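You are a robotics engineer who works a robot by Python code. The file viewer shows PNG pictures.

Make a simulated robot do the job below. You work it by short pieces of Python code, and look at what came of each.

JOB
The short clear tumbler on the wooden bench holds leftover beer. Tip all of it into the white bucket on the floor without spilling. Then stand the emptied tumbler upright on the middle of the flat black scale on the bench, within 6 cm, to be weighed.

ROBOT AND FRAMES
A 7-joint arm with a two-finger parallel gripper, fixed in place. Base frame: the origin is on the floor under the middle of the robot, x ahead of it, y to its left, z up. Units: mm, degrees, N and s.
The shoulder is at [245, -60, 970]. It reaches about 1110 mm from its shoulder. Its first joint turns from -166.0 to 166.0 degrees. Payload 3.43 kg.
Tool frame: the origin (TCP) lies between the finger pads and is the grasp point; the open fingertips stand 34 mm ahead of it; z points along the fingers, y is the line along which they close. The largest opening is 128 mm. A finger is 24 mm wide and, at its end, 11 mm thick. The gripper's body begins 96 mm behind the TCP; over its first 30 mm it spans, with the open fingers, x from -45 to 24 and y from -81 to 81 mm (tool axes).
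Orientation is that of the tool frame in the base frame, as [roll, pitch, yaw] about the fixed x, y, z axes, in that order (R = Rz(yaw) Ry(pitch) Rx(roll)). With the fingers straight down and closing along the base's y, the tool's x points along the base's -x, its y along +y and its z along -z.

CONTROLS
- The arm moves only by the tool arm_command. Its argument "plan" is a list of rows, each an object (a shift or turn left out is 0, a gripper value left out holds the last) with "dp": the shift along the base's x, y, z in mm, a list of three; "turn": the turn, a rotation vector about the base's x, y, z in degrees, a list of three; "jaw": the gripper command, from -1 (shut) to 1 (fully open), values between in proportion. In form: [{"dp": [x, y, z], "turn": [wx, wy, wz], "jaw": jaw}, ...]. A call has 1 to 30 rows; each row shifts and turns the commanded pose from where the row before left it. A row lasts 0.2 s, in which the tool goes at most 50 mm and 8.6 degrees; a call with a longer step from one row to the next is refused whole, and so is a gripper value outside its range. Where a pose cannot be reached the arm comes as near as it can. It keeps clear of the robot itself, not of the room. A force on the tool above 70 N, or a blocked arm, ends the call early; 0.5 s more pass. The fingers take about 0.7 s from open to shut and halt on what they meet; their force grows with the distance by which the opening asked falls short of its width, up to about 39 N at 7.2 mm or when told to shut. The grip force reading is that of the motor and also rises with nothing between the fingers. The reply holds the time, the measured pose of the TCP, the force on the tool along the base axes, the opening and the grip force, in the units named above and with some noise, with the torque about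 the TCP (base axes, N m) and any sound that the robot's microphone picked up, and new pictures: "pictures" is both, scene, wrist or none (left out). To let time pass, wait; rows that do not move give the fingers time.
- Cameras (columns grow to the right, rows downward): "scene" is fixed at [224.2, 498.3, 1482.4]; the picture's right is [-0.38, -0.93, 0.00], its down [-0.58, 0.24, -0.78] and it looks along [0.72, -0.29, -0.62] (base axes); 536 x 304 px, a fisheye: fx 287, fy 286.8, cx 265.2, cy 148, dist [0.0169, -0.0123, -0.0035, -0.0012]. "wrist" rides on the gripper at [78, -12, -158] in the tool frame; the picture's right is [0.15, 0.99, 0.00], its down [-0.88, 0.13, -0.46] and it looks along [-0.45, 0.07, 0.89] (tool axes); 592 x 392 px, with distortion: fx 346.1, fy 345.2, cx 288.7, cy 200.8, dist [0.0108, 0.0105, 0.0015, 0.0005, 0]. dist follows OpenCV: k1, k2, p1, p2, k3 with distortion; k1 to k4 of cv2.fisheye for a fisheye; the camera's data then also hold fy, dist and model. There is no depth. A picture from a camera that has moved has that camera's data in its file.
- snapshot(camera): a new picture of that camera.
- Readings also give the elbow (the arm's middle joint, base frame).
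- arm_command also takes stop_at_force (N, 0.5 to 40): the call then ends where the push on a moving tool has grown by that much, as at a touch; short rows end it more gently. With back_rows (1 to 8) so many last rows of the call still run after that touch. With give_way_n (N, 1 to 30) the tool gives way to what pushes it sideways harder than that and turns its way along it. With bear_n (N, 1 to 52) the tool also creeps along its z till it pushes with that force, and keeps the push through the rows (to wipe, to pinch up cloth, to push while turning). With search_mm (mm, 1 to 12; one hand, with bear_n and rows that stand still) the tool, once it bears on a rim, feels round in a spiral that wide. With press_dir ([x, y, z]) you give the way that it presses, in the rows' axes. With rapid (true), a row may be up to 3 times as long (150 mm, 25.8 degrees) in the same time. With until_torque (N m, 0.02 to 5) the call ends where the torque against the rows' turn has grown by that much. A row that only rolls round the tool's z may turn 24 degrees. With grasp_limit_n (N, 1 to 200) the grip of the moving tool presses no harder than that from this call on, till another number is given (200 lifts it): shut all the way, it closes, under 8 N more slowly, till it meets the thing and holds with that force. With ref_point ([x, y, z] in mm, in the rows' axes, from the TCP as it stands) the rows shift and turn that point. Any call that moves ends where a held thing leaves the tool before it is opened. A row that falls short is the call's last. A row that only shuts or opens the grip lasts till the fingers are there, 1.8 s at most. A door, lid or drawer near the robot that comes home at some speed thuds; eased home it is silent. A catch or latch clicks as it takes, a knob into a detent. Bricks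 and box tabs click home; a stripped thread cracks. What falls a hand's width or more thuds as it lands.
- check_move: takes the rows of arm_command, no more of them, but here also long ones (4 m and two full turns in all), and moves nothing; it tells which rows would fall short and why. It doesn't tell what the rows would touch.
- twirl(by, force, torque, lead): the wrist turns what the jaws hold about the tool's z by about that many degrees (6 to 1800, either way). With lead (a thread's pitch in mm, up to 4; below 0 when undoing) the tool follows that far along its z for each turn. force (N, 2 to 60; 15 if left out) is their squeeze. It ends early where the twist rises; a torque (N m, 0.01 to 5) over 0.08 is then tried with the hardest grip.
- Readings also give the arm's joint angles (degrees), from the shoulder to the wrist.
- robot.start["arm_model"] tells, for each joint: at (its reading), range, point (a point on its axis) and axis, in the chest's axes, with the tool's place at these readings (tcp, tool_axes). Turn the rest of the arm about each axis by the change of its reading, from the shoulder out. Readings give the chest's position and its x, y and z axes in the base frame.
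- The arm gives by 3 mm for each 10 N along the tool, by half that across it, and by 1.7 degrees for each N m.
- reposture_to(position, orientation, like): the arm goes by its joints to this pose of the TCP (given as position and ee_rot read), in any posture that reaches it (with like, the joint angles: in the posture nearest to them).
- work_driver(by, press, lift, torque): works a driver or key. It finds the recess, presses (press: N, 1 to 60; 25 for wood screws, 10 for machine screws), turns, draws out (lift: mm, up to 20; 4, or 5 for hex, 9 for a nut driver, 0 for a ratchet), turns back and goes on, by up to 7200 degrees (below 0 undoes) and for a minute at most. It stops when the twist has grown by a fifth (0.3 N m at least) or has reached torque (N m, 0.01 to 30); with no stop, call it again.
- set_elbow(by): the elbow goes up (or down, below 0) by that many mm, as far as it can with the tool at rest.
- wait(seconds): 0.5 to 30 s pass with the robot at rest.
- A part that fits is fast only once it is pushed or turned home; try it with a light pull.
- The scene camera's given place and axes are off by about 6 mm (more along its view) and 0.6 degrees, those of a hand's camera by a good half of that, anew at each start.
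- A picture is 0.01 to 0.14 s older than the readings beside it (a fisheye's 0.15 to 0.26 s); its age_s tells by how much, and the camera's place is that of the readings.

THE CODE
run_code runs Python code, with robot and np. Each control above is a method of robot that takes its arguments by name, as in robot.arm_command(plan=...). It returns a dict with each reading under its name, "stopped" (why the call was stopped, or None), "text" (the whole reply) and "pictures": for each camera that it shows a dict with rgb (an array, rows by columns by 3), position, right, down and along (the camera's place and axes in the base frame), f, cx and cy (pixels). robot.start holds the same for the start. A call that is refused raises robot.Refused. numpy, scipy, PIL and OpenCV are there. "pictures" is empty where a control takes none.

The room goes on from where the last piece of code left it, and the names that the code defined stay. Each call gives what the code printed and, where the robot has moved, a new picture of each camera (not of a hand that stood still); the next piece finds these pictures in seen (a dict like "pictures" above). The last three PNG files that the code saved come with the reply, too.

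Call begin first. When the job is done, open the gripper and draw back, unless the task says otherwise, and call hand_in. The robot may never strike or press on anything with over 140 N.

Request:
begin()

```text
The code runs in /workdir/runs/start0.
clock: 0.0
position: [640.4, -158.9, 1207.7]
ee_rot: [180.0, 0.0, 180.0]
ft_force: [-0.1, 0.6, -0.5]
wrist_torque: [0.0, -0.02, 0.02]
opening: 127.9
grasp_force: 0.1
joint angles: [11.5, -7.2, -1.9, 97.2, 4.8, 89.2, -18.2]
elbow: [229.3, -59.3, 1428.3]
chest position: [258.6, -0.0, 965.5]
chest axes: [[0.9999, -0.0003, -0.0137], [0.0003, 1.0, 0.0], [0.0137, 0.0, 0.9999]]
at 0 s; pictures: scene, wrist
```

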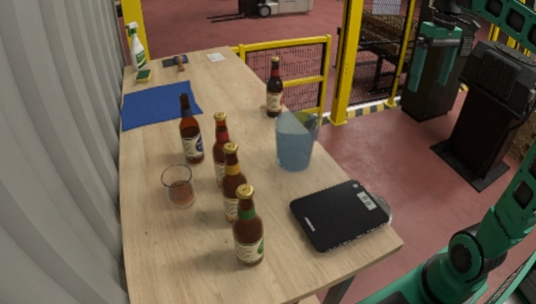

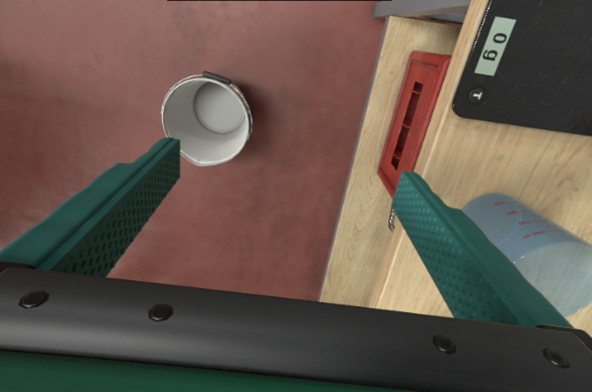

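```python
import cv2, json
from PIL import Image
s=robot.start
for k,v in s.items():
    if k!='pictures': print(k,':',v)
for c,p in s['pictures'].items():
    print(c,{k:v for k,v in p.items() if k!='rgb'})
def save(p,name,sc=3,crop=None):
    im=Image.fromarray(p['rgb'])
    if crop: im=im.crop(crop)
    im=im.resize((int(im.width*sc),int(im.height*sc)),Image.LANCZOS); im.save(name)
save(s['pictures']['scene'],'scene0.png',3)
save(s['pictures']['wrist'],'wrist0.png',2)
```

```text
stopped : None
text : clock: 0.0
position: [640.4, -158.9, 1207.7]
ee_rot: [180.0, 0.0, 180.0]
ft_force: [-0.1, 0.6, -0.5]
wrist_torque: [0.0, -0.02, 0.02]
opening: 127.9
grasp_force: 0.1
joint angles: [11.5, -7.2, -1.9, 97.2, 4.8, 89.2, -18.2]
elbow: [229.3, -59.3, 1428.3]
chest position: [258.6, -0.0, 965.5]
chest axes: [[0.9999, -0.0003, -0.0137], [0.0003, 1.0, 0.0], [0.0137, 0.0, 0.9999]]
clock : 0.0
position : [640.4, -158.9, 1207.7]
ee_rot : [180.0, 0.0, 180.0]
ft_force : [-0.1, 0.6, -0.5]
wrist_torque : [0.0, -0.02, 0.02]
opening : 127.9
grasp_force : 0.1
joint angles : [11.5, -7.2, -1.9, 97.2, 4.8, 89.2, -18.2]
elbow : [229.3, -59.3, 1428.3]
chest position : [258.6, -0.0, 965.5]
chest axes : [[0.9999, -0.0003, -0.0137], [0.0003, 1.0, 0.0], [0.0137, 0.0, 0.9999]]
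arm_model : {'at': [11.47, -7.21, -1.93, 97.25, 4.82, 89.25, -18.21], 'range': [[-164.0, 164.0], [-84.0, 118.0], [-147.0, 147.0], [2.0, 147.0], [-84.0, 84.0], [-115.0, 115.0], [-172.0, 172.0]], 'point': [[-11.2, -60.0, -146.5], [-13.3, -60.0, 3.5], [-32.0, -56.6, 138.9], [-35.7, -58.1, 460.6], [273.0, -131.9, 506.0], [355.0, -158.9, 507.0], [356.8, -158.8, 437.0]], 'axis': [[0.0137, 0.0, -0.9999], [0.1989, 0.98, 0.0027], [-0.1366, 0.025, 0.9903], [0.2314, 0.9728, 0.0074], [0.0139, 0.0043, -0.9999], [0.3124, 0.9499, 0.0084], [0.0264, 0.0002, -0.9997]], 'slides': [False, False, False, False, False, False, False], 'tcp': [361.6, -158.8, 256.1], 'tool_axes': [[-0.9997, 0.0001, -0.0264], [0.0, 1.0, 0.0002], [0.0264, 0.0002, -0.9997]]}
scene {'position': array([ 224.2,  498.3, 1482.4]), 'right': array([-0.3774, -0.9261,  0.    ]), 'down': array([-0.5773,  0.2353, -0.7819]), 'along': array([ 0.7241, -0.295 , -0.6234]), 'f': 287.0, 'cx': 265.2, 'cy': 148.0, 'fy': 286.8, 'dist': array([ 0.0169, -0.0123, -0.0035, -0.0012]), 'model': 'fisheye', 'age_s': 0.193}
wrist {'position': array([ 562.6, -170.3, 1367.8]), 'right': array([-1.470e-01,  9.892e-01, -1.000e-04]), 'down': array([0.8807, 0.131 , 0.4552]), 'along': array([ 0.4502,  0.0669, -0.8904]), 'f': 346.1, 'cx': 288.7, 'cy': 200.8, 'fy': 345.2, 'dist': array([0.0108, 0.0105, 0.0015, 0.0005, 0.    ]), 'model': 'radial', 'age_s': 0.034}
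at 0 s; pictures: scene0.png, wrist0.png
```

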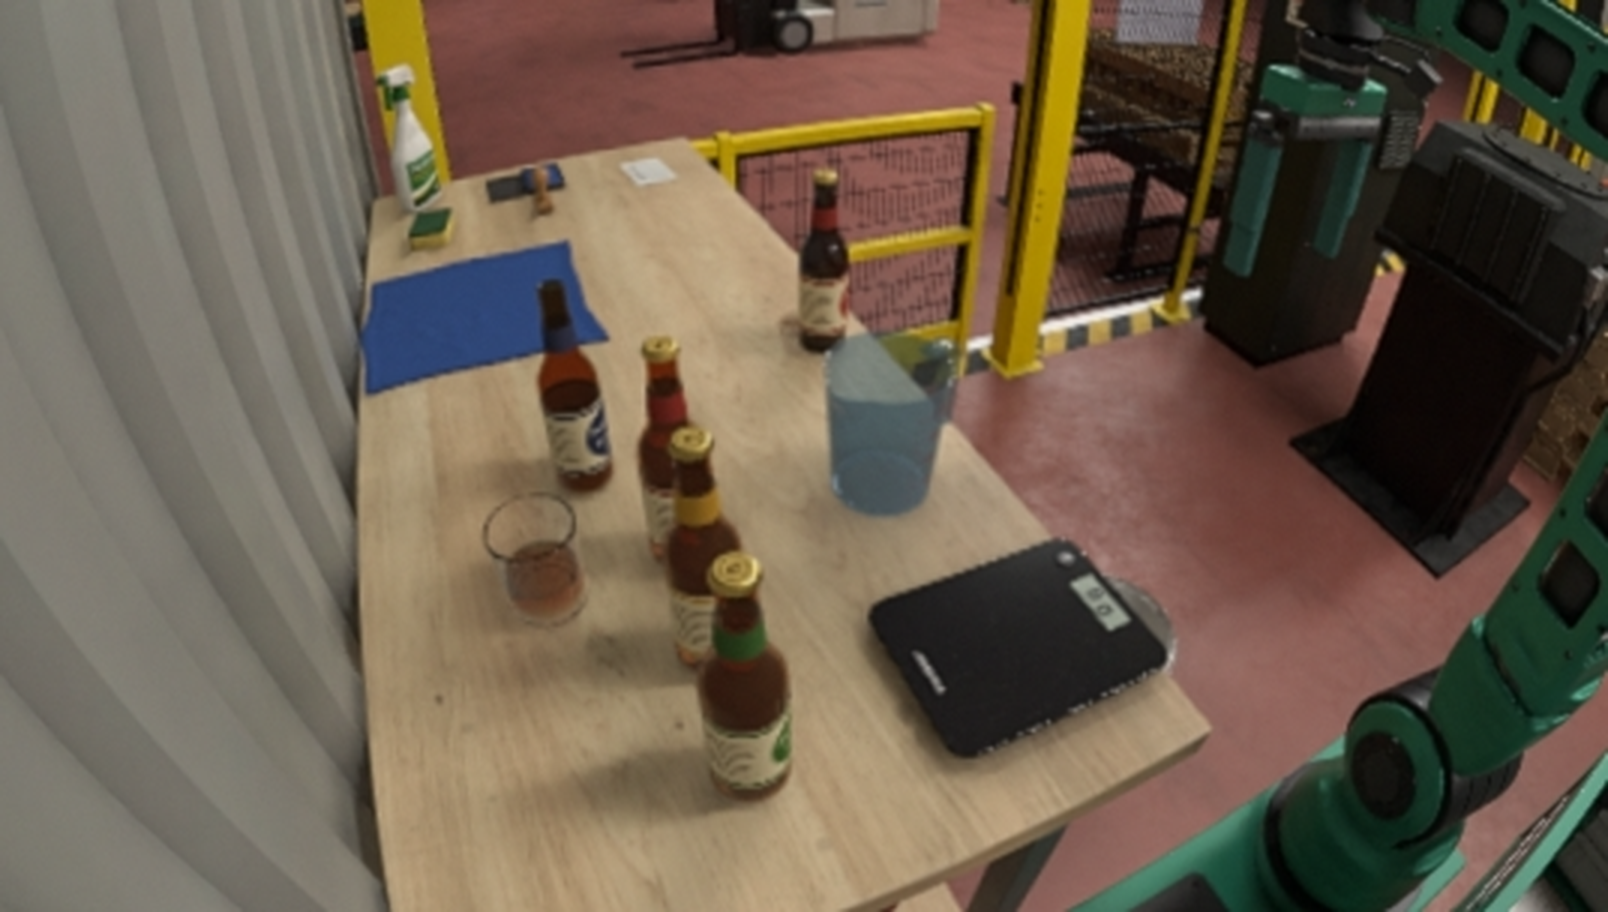

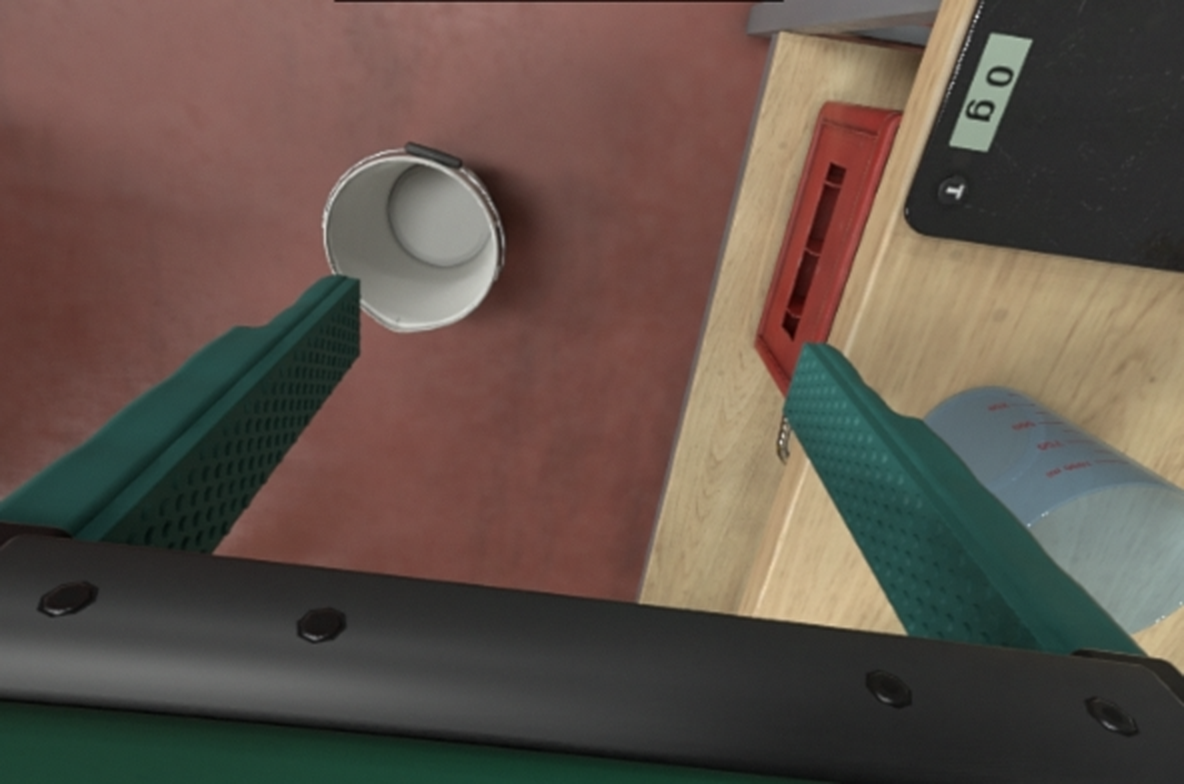

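```python
from scipy.spatial.transform import Rotation as Rot
np.set_printoptions(precision=1,suppress=True,linewidth=160)
def KD(p):
    return np.array([[p['f'],0,p['cx']],[0,p.get('fy',p['f']),p['cy']],[0,0,1.]]),np.array(p['dist'],float)
def Rc(p): return np.array([p['right'],p['down'],p['along']],float).T
def ray(p,u,v):
    K,D=KD(p); pt=np.array([[[u,v]]],float)
    n=(cv2.fisheye.undistortPoints(pt,K,D) if p['model']=='fisheye' else cv2.undistortPoints(pt,K,D))[0,0]
    d=Rc(p)@np.array([n[0],n[1],1]); return np.array(p['position'],float),d/np.linalg.norm(d)
def proj(p,P):
    P=np.atleast_2d(np.array(P,float)); K,D=KD(p); Q=(P-p['position'])@Rc(p)
    if p['model']=='fisheye': return cv2.fisheye.projectPoints(Q[None],np.zeros(3),np.zeros(3),K,D)[0][0]
    return cv2.projectPoints(Q,np.zeros(3),np.zeros(3),K,D)[0][:,0]
def onz(p,u,v,z):
    o,d=ray(p,u,v); return o+d*(z-o[2])/d[2]
def tri(obs):
    A=np.zeros((3,3));b=np.zeros(3);rs=[]
    for p,u,v in obs:
        o,d=ray(p,u,v);M=np.eye(3)-np.outer(d,d);A+=M;b+=M@o;rs.append((o,M))
    X=np.linalg.solve(A,b); return X,np.array([np.linalg.norm(M@(X-o)) for o,M in rs])
S0=s['pictures']['scene'];W0=s['pictures']['wrist']
def sp(x,y,sc=3): return ((x+.5)/sc-.5,(y+.5)/sc-.5)
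print('T button',tri([(S0,*sp(1066,557)),(W0,*sp(953,190,2))]))
print('disp',tri([(S0,*sp(1100,602)),(W0,*sp(990,93,2))]))
print('bucket rim at z=250',onz(W0,*sp(412,240,2),250),'bottom',onz(W0,*sp(440,214,2),5))
for z in (850,880,900):
  print(z)
  for n,(x,y) in dict(tumb=(548,592),green=(750,768),yellow=(705,640),red=(672,545),blue=(584,468),far=(822,335),jug=(878,485),corner=(1210,730),scale=(1020,645),wall=(360,600),wall2=(385,900)).items():
    print('  ',n,onz(S0,*sp(x,y),z))
```

```text
T button (array([611.9,  70.9, 931.6]), array([7.2, 7.2]))
disp (array([556.7,  71.4, 928.2]), array([6.3, 6.3]))
bucket rim at z=250 [ 874.8 -395.5  250. ] bottom [ 884.3 -393.1    5. ]
850
   tumb [834.1 518.3 850. ]
   green [576.2 396.5 850. ]
   yellow [720.8 388.2 850. ]
   red [853.2 381.7 850. ]
   blue [1012.3  444.   850. ]
   far [1176.2   71.7  850. ]
   jug [858.  141.9 850. ]
   corner [435.    9.1 850. ]
   scale [599.8 118.4 850. ]
   wall [890.4 717.8 850. ]
   wall2 [547.7 717.1 850. ]
880
   tumb [805.1 517.3 880. ]
   green [559.5 401.4 880. ]
   yellow [697.3 393.4 880. ]
   red [823.4 387.3 880. ]
   blue [974.9 446.6 880. ]
   far [1131.    91.9  880. ]
   jug [828.  158.8 880. ]
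   corner [425.   32.3 880. ]
   scale [582.  136.4 880. ]
   wall [858.8 707.4 880. ]
   wall2 [532.4 706.7 880. ]
900
   tumb [785.8 516.7 900. ]
   green [548.4 404.6 900. ]
   yellow [681.6 396.9 900. ]
   red [803.5 390.9 900. ]
   blue [950.  448.3 900. ]
   far [1100.9  105.4  900. ]
   jug [807.9 170.1 900. ]
   corner [418.3  47.8 900. ]
   scale [570.1 148.4 900. ]
   wall [837.7 700.4 900. ]
   wall2 [522.2 699.8 900. ]
at 0 s; pictures: none, as the robot has not moved
```

```python
last=dict(s); 
cmdP=np.array(s['position'],float); cmdR=Rot.from_euler('xyz',s['ee_rot'],degrees=True)
def pose(r=None):
    r=r or last
    return np.array(r['position'],float),Rot.from_euler('xyz',r['ee_rot'],degrees=True)
def rows_to(P0,R0,P1,R1,step=30,ang=5,smooth=True,n=None):
    dP=np.array(P1,float)-P0; rv=(R1*R0.inv()).as_rotvec(degrees=True)
    m=max(np.linalg.norm(dP)/step,np.linalg.norm(rv)/ang,1e-6)
    if smooth:
        n=n or int(np.ceil(m*np.pi/2)); t=(1-np.cos(np.linspace(0,np.pi,n+1)))/2
    else:
        n=n or int(np.ceil(m)); t=np.linspace(0,1,n+1)
    return [dict(dp=list(map(float,dP*d)),turn=list(map(float,rv*d))) for d in np.diff(t)]
def show(r):
    print({k:r.get(k) for k in ('clock','position','ee_rot','ft_force','wrist_torque','opening','grasp_force','joint angles','elbow','stopped')})
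    for l in r['text'].split('\n'):
        if l.split(':')[0] not in ('clock','position','ee_rot','ft_force','wrist_torque','opening','grasp_force','joint angles','elbow','chest position','chest axes'): print('  >',l)
def run(rows,**kw):
    global last,cmdP,cmdR
    for i in range(0,len(rows),30):
        ch=rows[i:i+30]
        r=robot.arm_command(plan=ch,**kw); last=r
        for q in ch:
            cmdP=cmdP+np.array(q.get('dp',[0,0,0])); cmdR=Rot.from_rotvec(q.get('turn',[0,0,0]),degrees=True)*cmdR
        if r['stopped']:
            cmdP,cmdR=pose(r); break
    show(r); return r
def goto(P,R=None,step=35,ang=6,**kw):
    R=R if R is not None else cmdR
    return run(rows_to(cmdP,cmdR,P,R,step,ang),**kw)
def chk(wps,P0=None,R0=None):
    P0=cmdP if P0 is None else P0; R0=cmdR if R0 is None else R0; rows=[]
    for P,R in wps:
        rows+=rows_to(P0,R0,P,R,smooth=False,n=1); P0=np.array(P,float);R0=R
    r=robot.check_move(plan=rows); print(r['text']); return r
Rdown=Rot.from_euler('xyz',[180,0,180],degrees=True)
def Rz(a): return Rot.from_euler('z',a,degrees=True)
def Ry(a): return Rot.from_euler('y',a,degrees=True)
def Rx(a): return Rot.from_euler('x',a,degrees=True)
r=chk([([640,-159,1330],Rdown),([620,150,1330],Rdown),([680,400,1330],Rdown)])
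print(r.keys())
goto([640,-159,1330]); 
V={}
V['a']=robot.snapshot(camera='wrist')['pictures']['wrist']
goto([620,150,1330])
V['b']=robot.snapshot(camera='wrist')['pictures']['wrist']
save(V['a'],'a.png',2);save(V['b'],'b.png',2)
```

```text
would fall short: row 2, 3 (row 2: the arm would meet the robot's body; short by 99.0 mm and 0.0 degrees; no clear posture reaches the last pose from here; it does with the tool turned by [30.0, 0.0, 0.0] degrees about the base axes)
dict_keys(['stopped', 'text', 'would fall short', 'pictures'])
{'clock': 2.9, 'position': [638.3, -158.2, 1332.6], 'ee_rot': [180.0, 0.0, 180.0], 'ft_force': [-0.3, -0.4, 0.2], 'wrist_torque': [0.03, 0.02, 0.03], 'opening': 127.9, 'grasp_force': 0.1, 'joint angles': [34.8, -3.8, 19.1, 75.5, 4.8, 107.4, -20.3], 'elbow': [258.6, -56.8, 1427.9], 'stopped': None}
  > joints allow a turn about the tool's z of: [0.0, -150.0]
{'clock': 7.8, 'position': [624.0, 51.8, 1332.2], 'ee_rot': [-180.0, -0.5, 179.9], 'ft_force': [0.5, -0.4, -0.7], 'wrist_torque': [0.0, -0.02, -0.02], 'opening': 127.9, 'grasp_force': 0.0, 'joint angles': [78.5, -16.9, 77.2, 73.3, 40.5, 115.9, -39.2], 'elbow': [259.2, 69.3, 1407.8], 'stopped': None}
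  > out of reach, approached as far as the arm can: row 9 (row 9: the arm would meet the robot's body; short by 9.0 mm and 0.0 degrees)
  > joints allow a turn about the tool's z of: [0.0, -180.0]
at 8 s; pictures: scene, wrist, a.png, b.png
```

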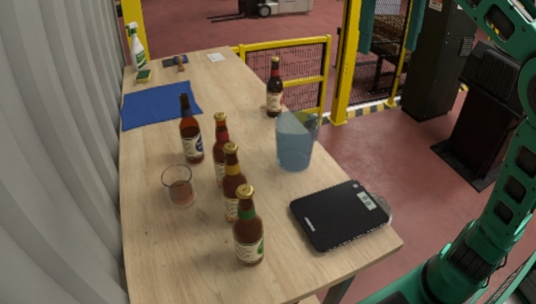

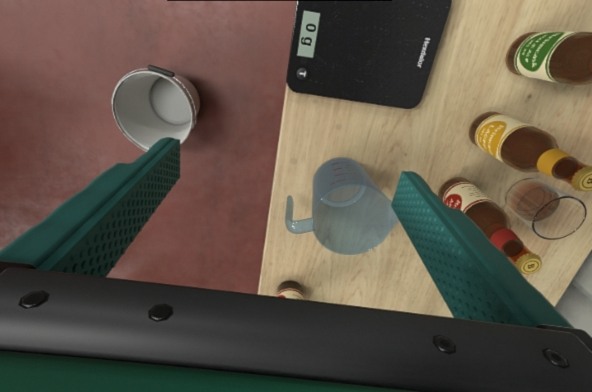

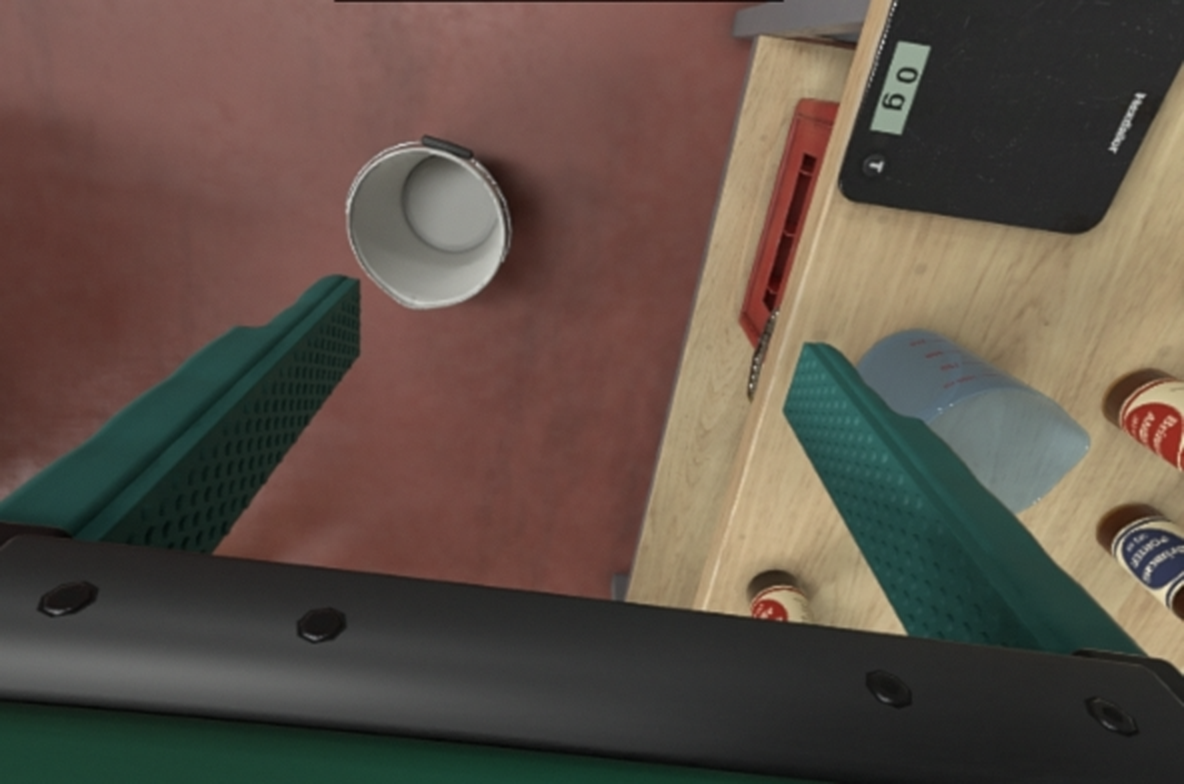

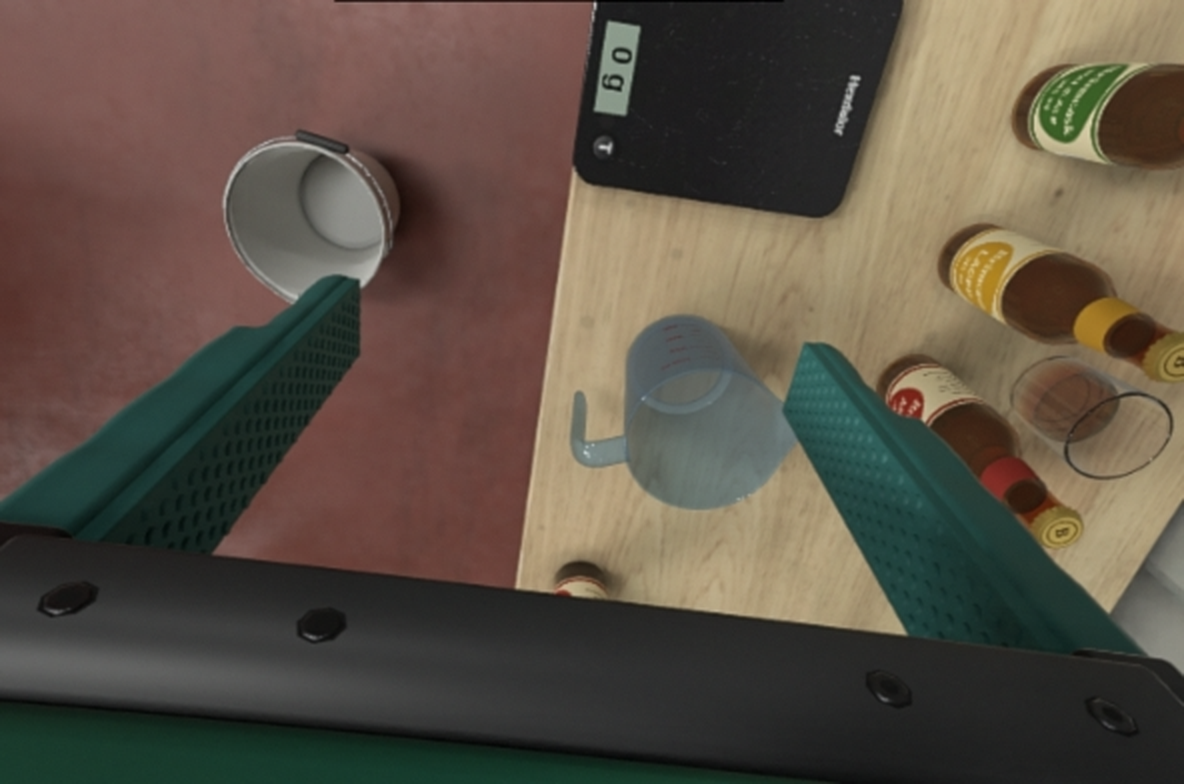

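```python
cmdP,cmdR=pose()
AM=s['arm_model']; CP=np.array(s['chest position']); CA=np.array(s['chest axes']).T
q0=np.array(AM['at']); PT=np.array(AM['point']); AX=np.array(AM['axis']); AX/=np.linalg.norm(AX,axis=1)[:,None]
RNG=np.array(AM['range']); T0=np.array(AM['tcp']); TA=np.array(AM['tool_axes']).T
def fk(q):
    R=np.eye(3);t=np.zeros(3);pts=[];axs=[]
    for i in range(7):
        pts.append(R@PT[i]+t); axs.append(R@AX[i])
        Ri=Rot.from_rotvec(AX[i]*np.radians(q[i]-q0[i])).as_matrix()
        t=t+R@(PT[i]-Ri@PT[i]); R=R@Ri
    P=R@T0+t
    return CA@P+CP,Rot.from_matrix(CA@R@TA),np.array(pts)@CA.T+CP,np.array(axs)@CA.T
P,R,pts,axs=fk(last['joint angles']); print(P,R.as_euler('xyz',degrees=True),last['position']);print(pts)
P,R,pts,axs=fk(np.zeros(7)); print(P,R.as_euler('xyz',degrees=True));print(pts);print(np.round(axs,2)*10)
A,B=V['a'],V['b']
w=lambda x,y:sp(x,y,2)
print('T',tri([(W0,*w(953,190)),(A,*w(874,165)),(B,*w(604,147))]))
print('T+S',tri([(W0,*w(953,190)),(A,*w(874,165)),(B,*w(604,147)),(S0,*sp(1066,557))]))
print('tumb rim',tri([(B,*w(1118,435)),(S0,*sp(530,530))]))
print('yellow cap',tri([(B,*w(1172,358)),(S0,*sp(691,438))]))
print('red cap',tri([(B,*w(1060,528)),(S0,*sp(660,345))]))
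print('bucket bottom',tri([(W0,*w(440,214)),(A,*w(450,202)),(B,*w(346,200))]))
print('bucket grip',tri([(W0,*w(433,155)),(A,*w(447,147)),(B,*w(322,141))]))
```

```text
[ 605.8   53.5 1339.1] [180.    0.3 179.9] [624.0, 51.8, 1332.2]
[[ 245.4  -60.   819.2]
 [ 245.4  -60.   969.2]
 [ 237.4  -21.  1100. ]
 [ 260.3   69.4 1407.9]
 [ 544.7  102.7 1552.1]
 [ 604.6   53.5 1590.1]
 [ 604.9   53.6 1520.1]]
[ 245.4  -60.  2080.2] [ 0. -0. -0.]
[[ 245.4  -60.   819.2]
 [ 245.3  -60.   969.2]
 [ 245.3  -60.  1105.9]
 [ 286.7  -60.  1425. ]
 [ 245.3  -60.  1742.9]
 [ 245.3  -60.  1829.2]
 [ 245.4  -60.  1899.3]]
[[  0.  -0. -10.]
 [  0.  10.  -0.]
 [ -0.   0.  10.]
 [  0.  10.   0.]
 [ 10.  -0.  -0.]
 [  0.  10.   0.]
 [ -0.  -0.  10.]]
T (array([607.4,  72.2, 921.1]), array([0.9, 1. , 1.8]))
T+S (array([609.4,  70.5, 931.1]), array([4.7, 4.6, 1.8, 9.7]))
tumb rim (array([ 761.2,  515.3, 1000.1]), array([1.5, 1.5]))
yellow cap (array([ 655.2,  394.1, 1134.7]), array([4.1, 4.1]))
red cap (array([ 773.2,  384.4, 1136.4]), array([3.6, 3.6]))
bucket bottom (array([ 877.3, -388.3,   35.2]), array([0.2, 2.9, 3.1]))
bucket grip (array([ 741.9, -371.6,  227.3]), array([1.1, 1.5, 0.9]))
at 8 s; pictures: none, as the robot has not moved
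```

```python
print(last['text'])
print(fk(q0)[0], fk(q0)[1].as_euler('xyz',degrees=True))
def TR(yaw,tilt,roll=0):
    # hand pointing along azimuth yaw, tilted from straight down by tilt
    return Rz(yaw)*Ry(-tilt)*Rdown*Rz(roll)
print(TR(0,45).as_matrix().round(2)*10)
for yaw,tilt in ((0,30),(30,30),(45,30),(0,45),(20,45)):
    print(yaw,tilt); chk([([680,50,1300],TR(yaw/2,tilt)),([700,350,1280],TR(yaw,tilt)),([700,500,1250],TR(yaw,tilt))])
```

```text
clock: 7.8
position: [624.0, 51.8, 1332.2]
ee_rot: [-180.0, -0.5, 179.9]
ft_force: [0.5, -0.4, -0.7]
wrist_torque: [0.0, -0.02, -0.02]
opening: 127.9
grasp_force: 0.0
joint angles: [78.5, -16.9, 77.2, 73.3, 40.5, 115.9, -39.2]
elbow: [259.2, 69.3, 1407.8]
out of reach, approached as far as the arm can: row 9 (row 9: the arm would meet the robot's body; short by 9.0 mm and 0.0 degrees)
joints allow a turn about the tool's z of: [0.0, -180.0]
chest position: [258.5, -0.0, 965.5]
chest axes: [[0.9999, -0.0002, -0.0137], [0.0002, 1.0, 0.0], [0.0137, 0.0, 0.9999]]
[ 623.6 -158.9 1216.6] [180.    0.7 180. ]
[[-7.1 -0.   7.1]
 [ 0.  10.   0. ]
 [-7.1  0.  -7.1]]
0 30
would fall short: row 1 (row 1: joint 5 at its end (1 is at the shoulder); short by 28.0 mm and 13.0 degrees; another posture of the arm reaches the last pose)
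30 30
would fall short: row 1 (row 1: joint 5 at its end (1 is at the shoulder); short by 30.0 mm and 15.0 degrees; another posture of the arm reaches the last pose)
45 30
would fall short: row 1 (row 1: joint 5 at its end (1 is at the shoulder); short by 30.0 mm and 17.0 degrees; another posture of the arm reaches the last pose)
0 45
would fall short: row 1 (row 1: joint 5 at its end (1 is at the shoulder); short by 39.0 mm and 28.0 degrees; another posture of the arm reaches the last pose)
20 45
would fall short: row 1 (row 1: joint 5 at its end (1 is at the shoulder); short by 40.0 mm and 29.0 degrees; another posture of the arm reaches the last pose)
at 8 s; pictures: scene, wrist
```

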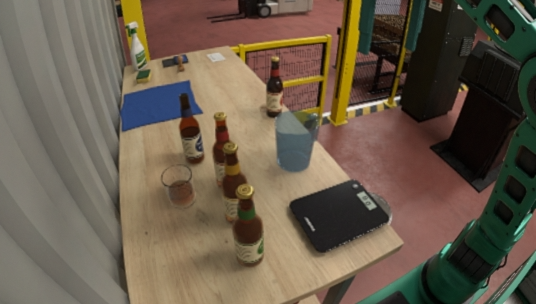

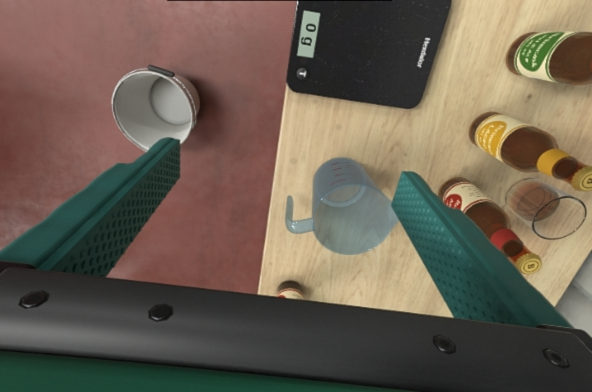

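```python
from scipy.optimize import least_squares
TOFF=np.array([-17.,0,8]); LOG=[(s['joint angles'],s['position'],s['ee_rot']),(last['joint angles'],last['position'],last['ee_rot']),([34.8, -3.8, 19.1, 75.5, 4.8, 107.4, -20.3],[638.3, -158.2, 1332.6],[180,0,180])]
def fk2(q):
    P,R,pts,axs=fk(q); return P+R.apply(TOFF),R,pts
for q,p,e in LOG: print(fk2(q)[0]-p)
MID=RNG.mean(1);HALF=(RNG[:,1]-RNG[:,0])/2
def ik(P,R,qi,wz=0.0,wq=0.0):
    qi=np.clip(np.array(qi,float),RNG[:,0]+.1,RNG[:,1]-.1)
    def f(q):
        p,r,pts=fk2(q)
        return np.r_[(p-P),(r*R.inv()).as_rotvec(degrees=True)*4,1.5*((q-MID)/HALF)**3,wq*(q-qi),wz*(1430-pts[3,2])]
    o=least_squares(f,qi,bounds=(RNG[:,0],RNG[:,1]),max_nfev=60)
    return o.x,np.linalg.norm(o.fun[:6])
def rep(n,P,R,qi,**k):
    q,e=ik(np.array(P,float),R,qi,**k); pts=fk2(q)[2]
    print(n,q.round(0),'err %.1f'%e,'elb',pts[3].round(0),'w5',pts[4].round(0),'w6',pts[5].round(0)); return q
import time;t=time.time()
for yaw in (10,0,-15):
  for tilt in (30,45,60):
    rep(f'grasp {yaw} {tilt}',[761,515,960],TR(yaw,tilt,180),[-55,30,0,90,-30,40,110],wz=.002)
print(time.time()-t)
```

```text
[ 0.8 -0.1  1.5]
[-1.2  1.7 -1. ]
[-1.3 -0.   0.1]
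grasp 10 30 [-33.  51.  62.  64.  80.  17. 172.] err 0.0 elb [ 533.  172. 1239.] w5 [ 586.  488. 1252.] w6 [ 648.  495. 1193.]
grasp 10 45 [-30.  54.  72.  70.  84.  -2. 172.] err 27.6 elb [ 552.  165. 1224.] w5 [ 563.  485. 1238.] w6 [ 617.  495. 1171.]
grasp 10 60 [-26.  58.  79.  79.  84. -19. 172.] err 58.5 elb [ 577.  146. 1207.] w5 [ 552.  466. 1212.] w6 [ 598.  479. 1140.]
grasp 0 30 [-43.  53.  49.  51.  84.  24. 172.] err 10.5 elb [ 502.  220. 1224.] w5 [ 587.  528. 1250.] w6 [ 656.  523. 1198.]
grasp 0 45 [-47.  53.  46.  53.  84.  15. 172.] err 42.4 elb [ 485.  238. 1221.] w5 [ 556.  550. 1230.] w6 [ 626.  545. 1180.]
grasp 0 60 [-51.  54.  42.  54.  84.   6. 172.] err 74.6 elb [ 470.  256. 1212.] w5 [ 530.  571. 1202.] w6 [ 602.  565. 1155.]
grasp -15 30 [-63.  62.  -4.  27.  84.  65. 172.] err 16.9 elb [ 437.  316. 1147.] w5 [ 586.  596. 1194.] w6 [ 665.  563. 1199.]
grasp -15 45 [-70.  72. -33.  17.  84.  78. 172.] err 37.3 elb [ 421.  350. 1073.] w5 [ 558.  635. 1124.] w6 [ 625.  605. 1169.]
grasp -15 60 [-66.  85. -80.   2.  84. 113. 172.] err 50.8 elb [ 470.  337. 1005.] w5 [ 574.  639. 1040.] w6 [ 588.  633. 1125.]
0.7529213428497314
at 8 s; pictures: none, as the robot has not moved
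```

```python
rng=np.random.default_rng(0)
def allik(P,R,n=8,zmin=1150):
    out=[]
    az=-np.degrees(np.arctan2(P[1]+60,P[0]-245))
    for i in range(n):
        qi=np.array([az+rng.uniform(-40,40),rng.uniform(0,70),rng.uniform(-70,70),rng.uniform(40,110),rng.uniform(-60,60),rng.uniform(-90,90),rng.uniform(-160,160)])
        q,e=ik(np.array(P,float),R,qi,wz=0.002)
        if e<1 and fk2(q)[2][3,2]>zmin: out.append((np.min(HALF-np.abs(q-MID)),q))
    out.sort(key=lambda a:-a[0]); return out
for roll in (0,180):
  for yaw in (50,30,15,0,-15,-30):
    for tilt in (25,35,45,55):
      o=allik([761,515,960],TR(yaw,tilt,roll),n=4,zmin=1050)
      if o:
        q=o[0][1];pts=fk2(q)[2]
        print(roll,yaw,tilt,q.round(0),'marg %.0f'%o[0][0],'elb',pts[3].round(0),'w5',pts[4].round(0),'w6',pts[5].round(0))
      else: print(roll,yaw,tilt,None)
```

```text
0 50 25 [-60.  32. -22.  86. -17.  36.   8.] marg 61 elb [ 397.  172. 1333.] w5 [ 638.  357. 1229.] w6 [ 681.  419. 1188.]
0 50 35 [-61.  29. -21.  95. -14.  21.   5.] marg 52 elb [ 383.  158. 1348.] w5 [ 613.  334. 1211.] w6 [ 657.  391. 1162.]
0 50 45 [ -9.  39.  61. 102.  32.   2. -18.] marg 45 elb [ 540.   25. 1309.] w5 [ 595.  318. 1191.] w6 [ 636.  365. 1131.]
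0 50 55 [-12.  36.  52. 109.  22. -13. -14.] marg 38 elb [ 519.   31. 1324.] w5 [ 584.  297. 1158.] w6 [ 618.  345. 1095.]
0 30 25 [-50.  32.   5.  85.  16.  39.  11.] marg 62 elb [ 420.  156. 1333.] w5 [ 592.  405. 1226.] w6 [ 653.  453. 1188.]
0 30 35 [-43.  31.  19.  93.  26.  22.   9.] marg 54 elb [ 430.  132. 1341.] w5 [ 560.  393. 1209.] w6 [ 620.  434. 1162.]
0 30 45 [-42.  30.  22. 100.  30.   7.  11.] marg 47 elb [ 428.  126. 1345.] w5 [ 534.  382. 1185.] w6 [ 592.  417. 1131.]
0 30 55 [-47.  30.  16. 106.  30.  -8.  17.] marg 41 elb [ 413.  139. 1346.] w5 [ 512.  375. 1153.] w6 [ 569.  404. 1095.]
0 15 25 [-57.  35.  -0.  81.  23.  43.  23.] marg 61 elb [ 406.  186. 1320.] w5 [ 573.  441. 1222.] w6 [ 640.  483. 1188.]
0 15 35 [-61.  33.  -2.  88.  26.  30.  25.] marg 58 elb [ 384.  185. 1330.] w5 [ 537.  436. 1202.] w6 [ 604.  473. 1162.]
0 15 45 [-65.  32.  -4.  95.  31.  17.  28.] marg 52 elb [ 366.  191. 1332.] w5 [ 504.  434. 1174.] w6 [ 573.  465. 1131.]
0 15 55 [-71.  34.  -8. 100.  35.   5.  34.] marg 47 elb [ 347.  209. 1326.] w5 [ 476.  435. 1139.] w6 [ 547.  458. 1095.]
0 0 25 [-67.  39. -16.  76.  17.  51.  41.] marg 64 elb [ 378.  227. 1300.] w5 [ 567.  471. 1215.] w6 [ 636.  515. 1188.]
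0 0 35 [-70.  38. -12.  81.  30.  40.  37.] marg 54 elb [ 362.  229. 1304.] w5 [ 524.  482. 1192.] w6 [ 599.  515. 1162.]
0 0 45 [-76.  39. -17.  86.  34.  30.  40.] marg 50 elb [ 334.  244. 1300.] w5 [ 490.  488. 1161.] w6 [ 566.  515. 1131.]
0 0 55 [-82.  41. -22.  90.  38.  21.  44.] marg 46 elb [ 307.  264. 1286.] w5 [ 460.  494. 1123.] w6 [ 539.  515. 1095.]
0 -15 25 [-68.  44. -15.  67.  27.  60.  48.] marg 55 elb [ 383.  255. 1272.] w5 [ 564.  511. 1206.] w6 [ 640.  547. 1188.]
0 -15 35 [-75.  45. -22.  71.  31.  53.  48.] marg 53 elb [ 348.  273. 1266.] w5 [ 526.  525. 1179.] w6 [ 604.  557. 1162.]
0 -15 45 [-82.  47. -28.  75.  35.  46.  50.] marg 49 elb [ 315.  293. 1252.] w5 [ 492.  538. 1145.] w6 [ 573.  566. 1131.]
0 -15 55 [-87.  51. -34.  77.  39.  40.  52.] marg 45 elb [ 285.  314. 1229.] w5 [ 464.  549. 1105.] w6 [ 547.  572. 1095.]
0 -30 25 [-70.  50. -21.  57.  30.  71.  57.] marg 44 elb [ 388.  286. 1233.] w5 [ 574.  544. 1194.] w6 [ 653.  577. 1188.]
0 -30 35 [-77.  53. -29.  59.  33.  68.  57.] marg 47 elb [ 353.  310. 1216.] w5 [ 540.  566. 1164.] w6 [ 620.  596. 1162.]
0 -30 45 [-83.  57. -40.  61.  31.  65.  60.] marg 50 elb [ 317.  333. 1192.] w5 [ 512.  580. 1129.] w6 [ 592.  613. 1131.]
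0 -30 55 [-88.  62. -47.  62.  35.  63.  60.] marg 49 elb [ 290.  355. 1158.] w5 [ 488.  596. 1086.] w6 [ 569.  626. 1095.]
180 50 25 [-22.  46.  59.  73.  53.  32. 144.] marg 28 elb [ 550.  103. 1270.] w5 [ 639.  410. 1253.] w6 [ 701.  443. 1202.]
180 50 35 [-14.  44.  65.  86.  46.  18. 152.] marg 20 elb [ 557.   59. 1283.] w5 [ 622.  369. 1236.] w6 [ 675.  412. 1182.]
180 50 45 [ -6.  50.  79.  95.  49.   0. 151.] marg 21 elb [ 594.   19. 1255.] w5 [ 611.  337. 1216.] w6 [ 651.  384. 1155.]
180 50 55 [ -2.  53.  83. 103.  47. -15. 153.] marg 19 elb [ 612.   -7. 1237.] w5 [ 602.  309. 1186.] w6 [ 631.  360. 1123.]
180 30 25 [ -77.   47.  -60.   73.  -47.   37. -131.] marg 37 elb [ 357.  269. 1267.] w5 [ 647.  404. 1251.] w6 [ 680.  468. 1202.]
180 30 35 [ -87.   48.  -70.   85.  -40.   23. -135.] marg 37 elb [ 301.  284. 1266.] w5 [ 600.  395. 1233.] w6 [ 644.  448. 1182.]
180 30 45 [ -95.   51.  -78.   94.  -37.    9. -136.] marg 36 elb [ 252.  304. 1247.] w5 [ 559.  388. 1209.] w6 [ 613.  429. 1155.]
180 30 55 [-100.   53.  -79.  102.  -28.   -3. -137.] marg 35 elb [ 219.  308. 1239.] w5 [ 525.  382. 1175.] w6 [ 586.  414. 1123.]
180 15 25 [ -78.   47.  -59.   71.  -41.   43. -118.] marg 43 elb [ 352.  275. 1262.] w5 [ 634.  427. 1247.] w6 [ 670.  491. 1202.]
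180 15 35 [ -89.   50.  -70.   81.  -35.   31. -121.] marg 49 elb [ 290.  296. 1253.] w5 [ 582.  427. 1229.] w6 [ 631.  480. 1182.]
180 15 45 [ -89.   41.  -51.   91.   -2.   23. -137.] marg 35 elb [ 282.  256. 1298.] w5 [ 531.  429. 1194.] w6 [ 596.  471. 1155.]
180 15 55 [-101.   50.  -69.   97.   -9.   12. -127.] marg 45 elb [ 216.  301. 1249.] w5 [ 496.  430. 1162.] w6 [ 566.  463. 1123.]
180 0 25 [ -76.   46.  -47.   69.  -25.   54. -113.] marg 59 elb [ 360.  267. 1268.] w5 [ 621.  451. 1237.] w6 [ 667.  515. 1202.]
180 0 35 [ -87.   49.  -62.   77.  -24.   43. -112.] marg 60 elb [ 299.  296. 1252.] w5 [ 573.  460. 1221.] w6 [ 626.  515. 1182.]
180 0 45 [ -95.   52.  -68.   84.  -15.   35. -114.] marg 58 elb [ 251.  311. 1237.] w5 [ 526.  470. 1191.] w6 [ 590.  515. 1155.]
180 0 55 [-100.   54.  -68.   89.   -3.   28. -116.] marg 56 elb [ 216.  320. 1222.] w5 [ 486.  479. 1152.] w6 [ 559.  515. 1123.]
180 -15 25 [-75.  49. -49.  62. -31.  62. -93.] marg 53 elb [ 372.  282. 1246.] w5 [ 630.  471. 1237.] w6 [ 670.  539. 1202.]
180 -15 35 [-84.  51. -58.  69. -20.  56. -99.] marg 59 elb [ 317.  305. 1236.] w5 [ 577.  492. 1215.] w6 [ 631.  550. 1182.]
180 -15 45 [ -92.   55.  -64.   74.  -11.   50. -103.] marg 63 elb [ 271.  325. 1215.] w5 [ 531.  509. 1183.] w6 [ 596.  559. 1155.]
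180 -15 55 [ -96.   58.  -63.   78.    4.   46. -110.] marg 60 elb [ 240.  336. 1198.] w5 [ 491.  527. 1140.] w6 [ 566.  567. 1123.]
180 -30 25 [-70.  53. -46.  52. -41.  72. -69.] marg 43 elb [ 406.  285. 1223.] w5 [ 654.  488. 1238.] w6 [ 680.  562. 1202.]
180 -30 35 [-79.  55. -55.  58. -26.  69. -81.] marg 46 elb [ 351.  313. 1213.] w5 [ 598.  517. 1214.] w6 [ 644.  582. 1182.]
180 -30 45 [-86.  59. -64.  62. -19.  67. -85.] marg 48 elb [ 309.  338. 1186.] w5 [ 556.  542. 1184.] w6 [ 613.  601. 1155.]
180 -30 55 [-91.  64. -68.  64.  -6.  65. -94.] marg 50 elb [ 274.  358. 1154.] w5 [ 518.  565. 1140.] w6 [ 586.  616. 1123.]
at 8 s; pictures: none, as the robot has not moved
```

```python
def circ(c,r,n=72):
    t=np.linspace(0,2*np.pi,n,endpoint=False); return np.c_[c[0]+r*np.cos(t),c[1]+r*np.sin(t),np.full(n,c[2])]
def fitcirc(obs,x0):
    def f(x):
        res=[]
        for p,pts in obs:
            for u,v in pts:
                o,d=ray(p,u,v); t=(x[2]-o[2])/d[2]; X=o+d*t
                res.append((np.hypot(*(X[:2]-x[:2]))-x[3])*p['f']/t)
        return res
    o=least_squares(f,x0); return o.x,np.std(o.fun)
ws=lambda L:[w(*a) for a in L]
bx,e=fitcirc([(W0,ws([(325,228),(400,151),(500,245),(352,170),(478,188),(478,302),(440,325)])),
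 (A,ws([(347,215),(420,143),(508,225),(372,160),(488,180),(490,280),(455,302),(362,265)])),
 (B,ws([(225,205),(290,138),(391,235),(247,155),(370,180),(250,268),(380,268)]))],[870,-390,250,130])
print(bx,e)
def overlay(p,curves,name,sc=3,crop=None):
    im=Image.fromarray(p['rgb']); crop=crop or (0,0,im.width,im.height); im=im.crop(crop)
    im=np.array(im.resize((int(im.width*sc),int(im.height*sc)),Image.LANCZOS))
    for c in curves:
        for u,v in proj(p,c):
            if abs(u)<3000 and abs(v)<3000: cv2.circle(im,(int(round((u-crop[0]+.5)*sc-.5)),int(round((v-crop[1]+.5)*sc-.5))),1,(0,255,255),-1)
    Image.fromarray(im).save(name)
overlay(A,[circ(bx[:3],bx[3])],'a.png',5,(150,50,280,170))
# pour options: tip about the closing axis, away from the hand
for roll in (180,0):
 for th in (35,45):
  for az in (-28,-5,15,-55):   # azimuth of hand at the end of the pour
    s_=f'roll {roll} th {th} az {az}:'
    for tilt,z in ((0,650),(45,400),(90,370),(125,370)):
        R=Rz(az)*Ry(-tilt)*Rz(180)*TR(0,th,roll)
        o=allik([bx[0]+20,bx[1]-10,z],R,n=4,zmin=0)
        s_+=f' | {tilt}: '+(str(o[0][1].round(0).astype(int)) if o else 'None')
    print(s_)
```

```text
[ 885.2 -396.2  235.5  143.9] 0.4339719756491913
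roll 180 th 35 az -28: | 0: None | 45: [28 82  0 70  0 18  0] | 90: [ 28  93   0  83   1 -51   1] | 125: [ 28 113   0  61   0 -84   0]
roll 180 th 35 az -5: | 0: None | 45: [ 31  83   1  68  -4  20 -24] | 90: [ 39  96  -4  76 -38 -37 -42] | 125: None
roll 180 th 35 az 15: | 0: [ 17  84 -21  28  -1  97 -38] | 45: [ 33  84   1  65  -7  24 -45] | 90: [ 51 100   5  63 -45  -7 -64] | 125: None
roll 180 th 35 az -55: | 0: None | 45: [24 83 -1 68  4 21 29] | 90: [ 13  97   3  73  41 -30  49] | 125: None
roll 180 th 45 az -28: | 0: None | 45: [28 86  0 58  0 36  0] | 90: [ 28  89   0  84   0 -38   1] | 125: [ 28 107   0  71   1 -77   0]
roll 180 th 45 az -5: | 0: None | 45: [ 28  86   0  58   0  36 -23] | 90: [ 37  91  -2  79 -27 -27 -36] | 125: [ 22 113 -33  61 -39 -78  -9]
roll 180 th 45 az 15: | 0: None | 45: [ 29  86   0  57   0  37 -43] | 90: [ 46  94   3  67 -36  -5 -58] | 125: None
roll 180 th 45 az -55: | 0: None | 45: [27 86  0 58  0 36 28] | 90: [ 16  91   2  76  31 -23  42] | 125: [ 22 115  27  50  62 -63  37]
roll 0 th 35 az -28: | 0: None | 45: [  12   93  -45   56  -42   13 -141] | 90: [   3   97  -31   84    5  -47 -135] | 125: [ 34 112  -1  63 -46 -83 136]
roll 0 th 35 az -5: | 0: None | 45: [ 42  90  35  58  31  20 127] | 90: [ 51  94  15  78 -29 -28 123] | 125: [ 31 117 -29  49 -64 -78 143]
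roll 0 th 35 az 15: | 0: None | 45: [ 39  88  25  58  19  27 115] | 90: [ 54  98  14  67 -38  -3 111] | 125: None
roll 0 th 35 az -55: | 0: None | 45: [  14   89  -33   58  -28   22 -124] | 90: [   4   95  -13   76   32  -23 -120] | 125: [ 39 118  32  59 -22 -90 130]
roll 0 th 45 az -28: | 0: None | 45: [  22   96  -33   36  -43   37 -140] | 90: [   2   95  -36   82  -10  -36 -141] | 125: [  16  106   -6   72   44  -72 -130]
roll 0 th 45 az -5: | 0: None | 45: [ 33  94  26  41  34  39 127] | 90: [ 51  91  22  79 -14 -20 126] | 125: [ 48 110   2  60 -65 -41 113]
roll 0 th 45 az 15: | 0: None | 45: [ 32  92  19  45  26  40 116] | 90: [ 52  93  16  69 -26   0 114] | 125: [ 59 118  17  41 -64   1 109]
roll 0 th 45 az -55: | 0: None | 45: [  23   93  -25   42  -33   39 -124] | 90: [   4   91  -20   77   17  -15 -123] | 125: [   4  112   -5   57   66  -33 -111]
at 8 s; pictures: a.png
```

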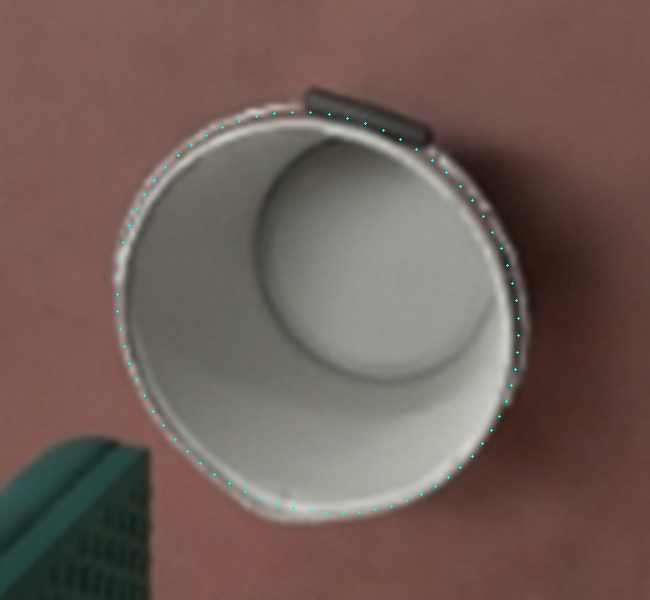

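```python
qc=np.array(last['joint angles'])
Pv=np.array([700,300,1320.]);Rv=TR(5,35,180)
qv=rep('view',Pv,Rv,[-70,30,-50,75,-20,70,-115],wz=.004)
for t in np.linspace(0,1,11):
    P,R,pts=fk2(qc+(qv-qc)*t); print('%.1f'%t,P.round(0),'elb',pts[3].round(0),'w6',pts[5].round(0),'z',R.apply([0,0,10]))
```

```text
view [ -98.   21.  -89.   67.  -49.   70. -117.] err 0.0 elb [ 262.  110. 1394.] w5 [ 526.  212. 1545.] w6 [ 566.  288. 1542.]
0.0 [ 623.   54. 1331.] elb [ 260.   69. 1408.] w6 [ 605.   53. 1590.] z [  0.   0. -10.]
0.1 [ 618.   22. 1363.] elb [ 236.   30. 1418.] w6 [ 577.   19. 1619.] z [  0.9  -0.1 -10. ]
0.2 [ 632.   -7. 1377.] elb [ 233.   -9. 1424.] w6 [ 577.  -17. 1630.] z [ 1.6  0.  -9.9]
0.3 [ 662.  -24. 1374.] elb [ 247.  -40. 1426.] w6 [ 600.  -41. 1625.] z [ 2.   0.1 -9.8]
0.4 [ 702.  -24. 1359.] elb [ 274.  -56. 1426.] w6 [ 636.  -44. 1609.] z [ 2.3  0.2 -9.7]
0.5 [ 742.   -2. 1336.] elb [ 304.  -54. 1423.] w6 [ 674.  -22. 1586.] z [ 2.6  0.1 -9.7]
0.6 [ 773.   39. 1313.] elb [ 329.  -34. 1418.] w6 [ 702.   24. 1562.] z [ 2.9 -0.1 -9.6]
0.7 [ 788.   96. 1296.] elb [ 341.   -1. 1413.] w6 [ 710.   88. 1543.] z [ 3.4 -0.2 -9.4]
0.8 [ 784.  163. 1289.] elb [ 335.   40. 1407.] w6 [ 691.  160. 1532.] z [ 4.  -0.3 -9.1]
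0.9 [ 755.  233. 1297.] elb [ 308.   80. 1400.] w6 [ 643.  231. 1531.] z [ 4.9 -0.1 -8.7]
1.0 [ 700.  300. 1320.] elb [ 262.  110. 1394.] w6 [ 566.  288. 1542.] z [ 5.7  0.5 -8.2]
at 8 s; pictures: none, as the robot has not moved
```

```python
def repost(P,R,q):
    global last,cmdP,cmdR
    r=robot.reposture_to(position=list(map(float,P)),orientation=list(map(float,R.as_euler('xyz',degrees=True))),like=list(map(float,q)))
    last=r; cmdP=np.array(P,float);cmdR=R; show(r); return r
Pv=np.array([720,290,1300.])
qv=rep('view',Pv,Rv,[-70,30,-50,75,-20,70,-115],wz=.004)
try:
    repost(Pv,Rv,qv)
    V['c']=robot.snapshot(camera='wrist')['pictures']['wrist']; save(V['c'],'c.png',2)
    print(fk2(last['joint angles'])[0]-last['position'])
except robot.Refused as e: print('refused',e)
```

```text
view [ -97.   23.  -91.   70.  -48.   66. -120.] err 0.0 elb [ 264.  119. 1390.] w5 [ 540.  206. 1528.] w6 [ 586.  278. 1522.]
refused it found no way there; nothing moved
at 8 s; pictures: scene, wrist
```

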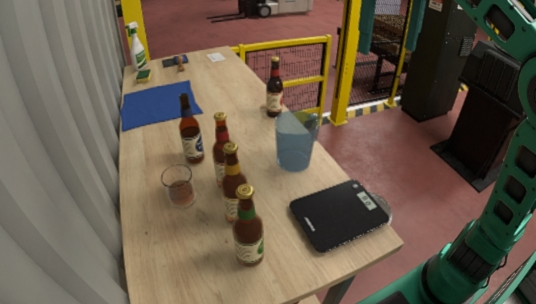

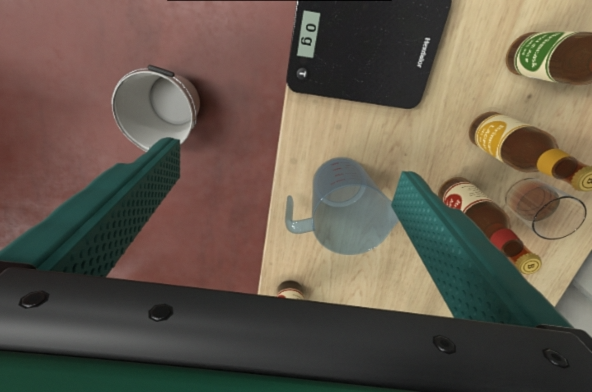

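```python
print('A');chk([([660,-100,1260],Rdown),([720,-100,1260],TR(0,30)),([720,290,1280],TR(10,35)),([680,500,1200],TR(0,40)),([761,515,960],TR(-10,45))])
print('B');chk([([660,-100,1260],Rdown),([720,-100,1260],TR(0,0,-90)),([720,100,1260],TR(0,15,-130)),([720,290,1280],TR(5,35,180)),([680,500,1200],TR(0,40,180)),([761,515,960],TR(-10,45,180))])
print('C');chk([([660,50,1250],Rdown),([720,290,1250],TR(30,25,-30)),([680,500,1200],TR(0,40)),([761,515,960],TR(-10,45))])
print('D');chk([([660,50,1250],Rdown),([720,290,1250],TR(30,25,-120)),([720,400,1250],TR(10,35,180)),([680,500,1200],TR(0,40,180)),([761,515,960],TR(-10,45,180))])
```

```text
A
would fall short: row 4 (row 4: the arm would meet the robot's body; short by 56.0 mm and 2.0 degrees; another posture of the arm reaches the last pose)
B
every row is in reach
C
would fall short: row 3 (row 3: the arm would meet the robot's body; short by 42.0 mm and 11.0 degrees; another posture of the arm reaches the last pose)
D
every row is in reach
at 8 s; pictures: scene, wrist
```

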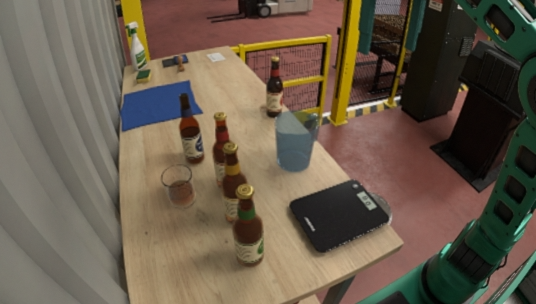

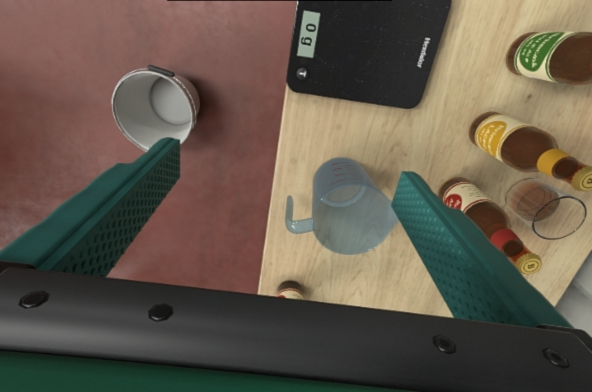

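```python
cmdP,cmdR=np.array([624,52,1332.]),Rot.from_euler('xyz',last['ee_rot'],degrees=True)
def snap(k,sc=2):
    V[k]=robot.snapshot(camera='wrist')['pictures']['wrist']; save(V[k],k+'.png',sc); 
    print('model err',fk2(last['joint angles'])[0]-last['position'])
goto([660,-100,1260],Rdown)
goto([720,-100,1260],TR(0,0,-90),ang=8)
snap('c')
```

```text
{'clock': 9.9, 'position': [660.3, -97.9, 1259.3], 'ee_rot': [180.0, 0.1, -180.0], 'ft_force': [0.7, 0.1, -0.5], 'wrist_torque': [0.0, 0.01, 0.02], 'opening': 127.9, 'grasp_force': 0.0, 'joint angles': [75.2, -6.4, 69.9, 85.0, 43.7, 98.8, -48.7], 'elbow': [274.8, -15.0, 1423.7], 'stopped': None}
  > joints allow a turn about the tool's z of: [260.0, -190.0]
{'clock': 14.0, 'position': [720.6, -98.4, 1259.7], 'ee_rot': [180.0, 0.0, -90.1], 'ft_force': [-0.4, 0.9, 0.1], 'wrist_torque': [0.02, -0.02, -0.03], 'opening': 127.9, 'grasp_force': 0.1, 'joint angles': [54.7, 8.2, 50.9, 76.4, -39.5, 100.0, -55.0], 'elbow': [324.9, -116.7, 1418.0], 'stopped': None}
  > joints allow a turn about the tool's z of: [340.0, -150.0]
model err [-17.1  16.7   0.5]
at 14 s; pictures: scene, wrist, c.png
```

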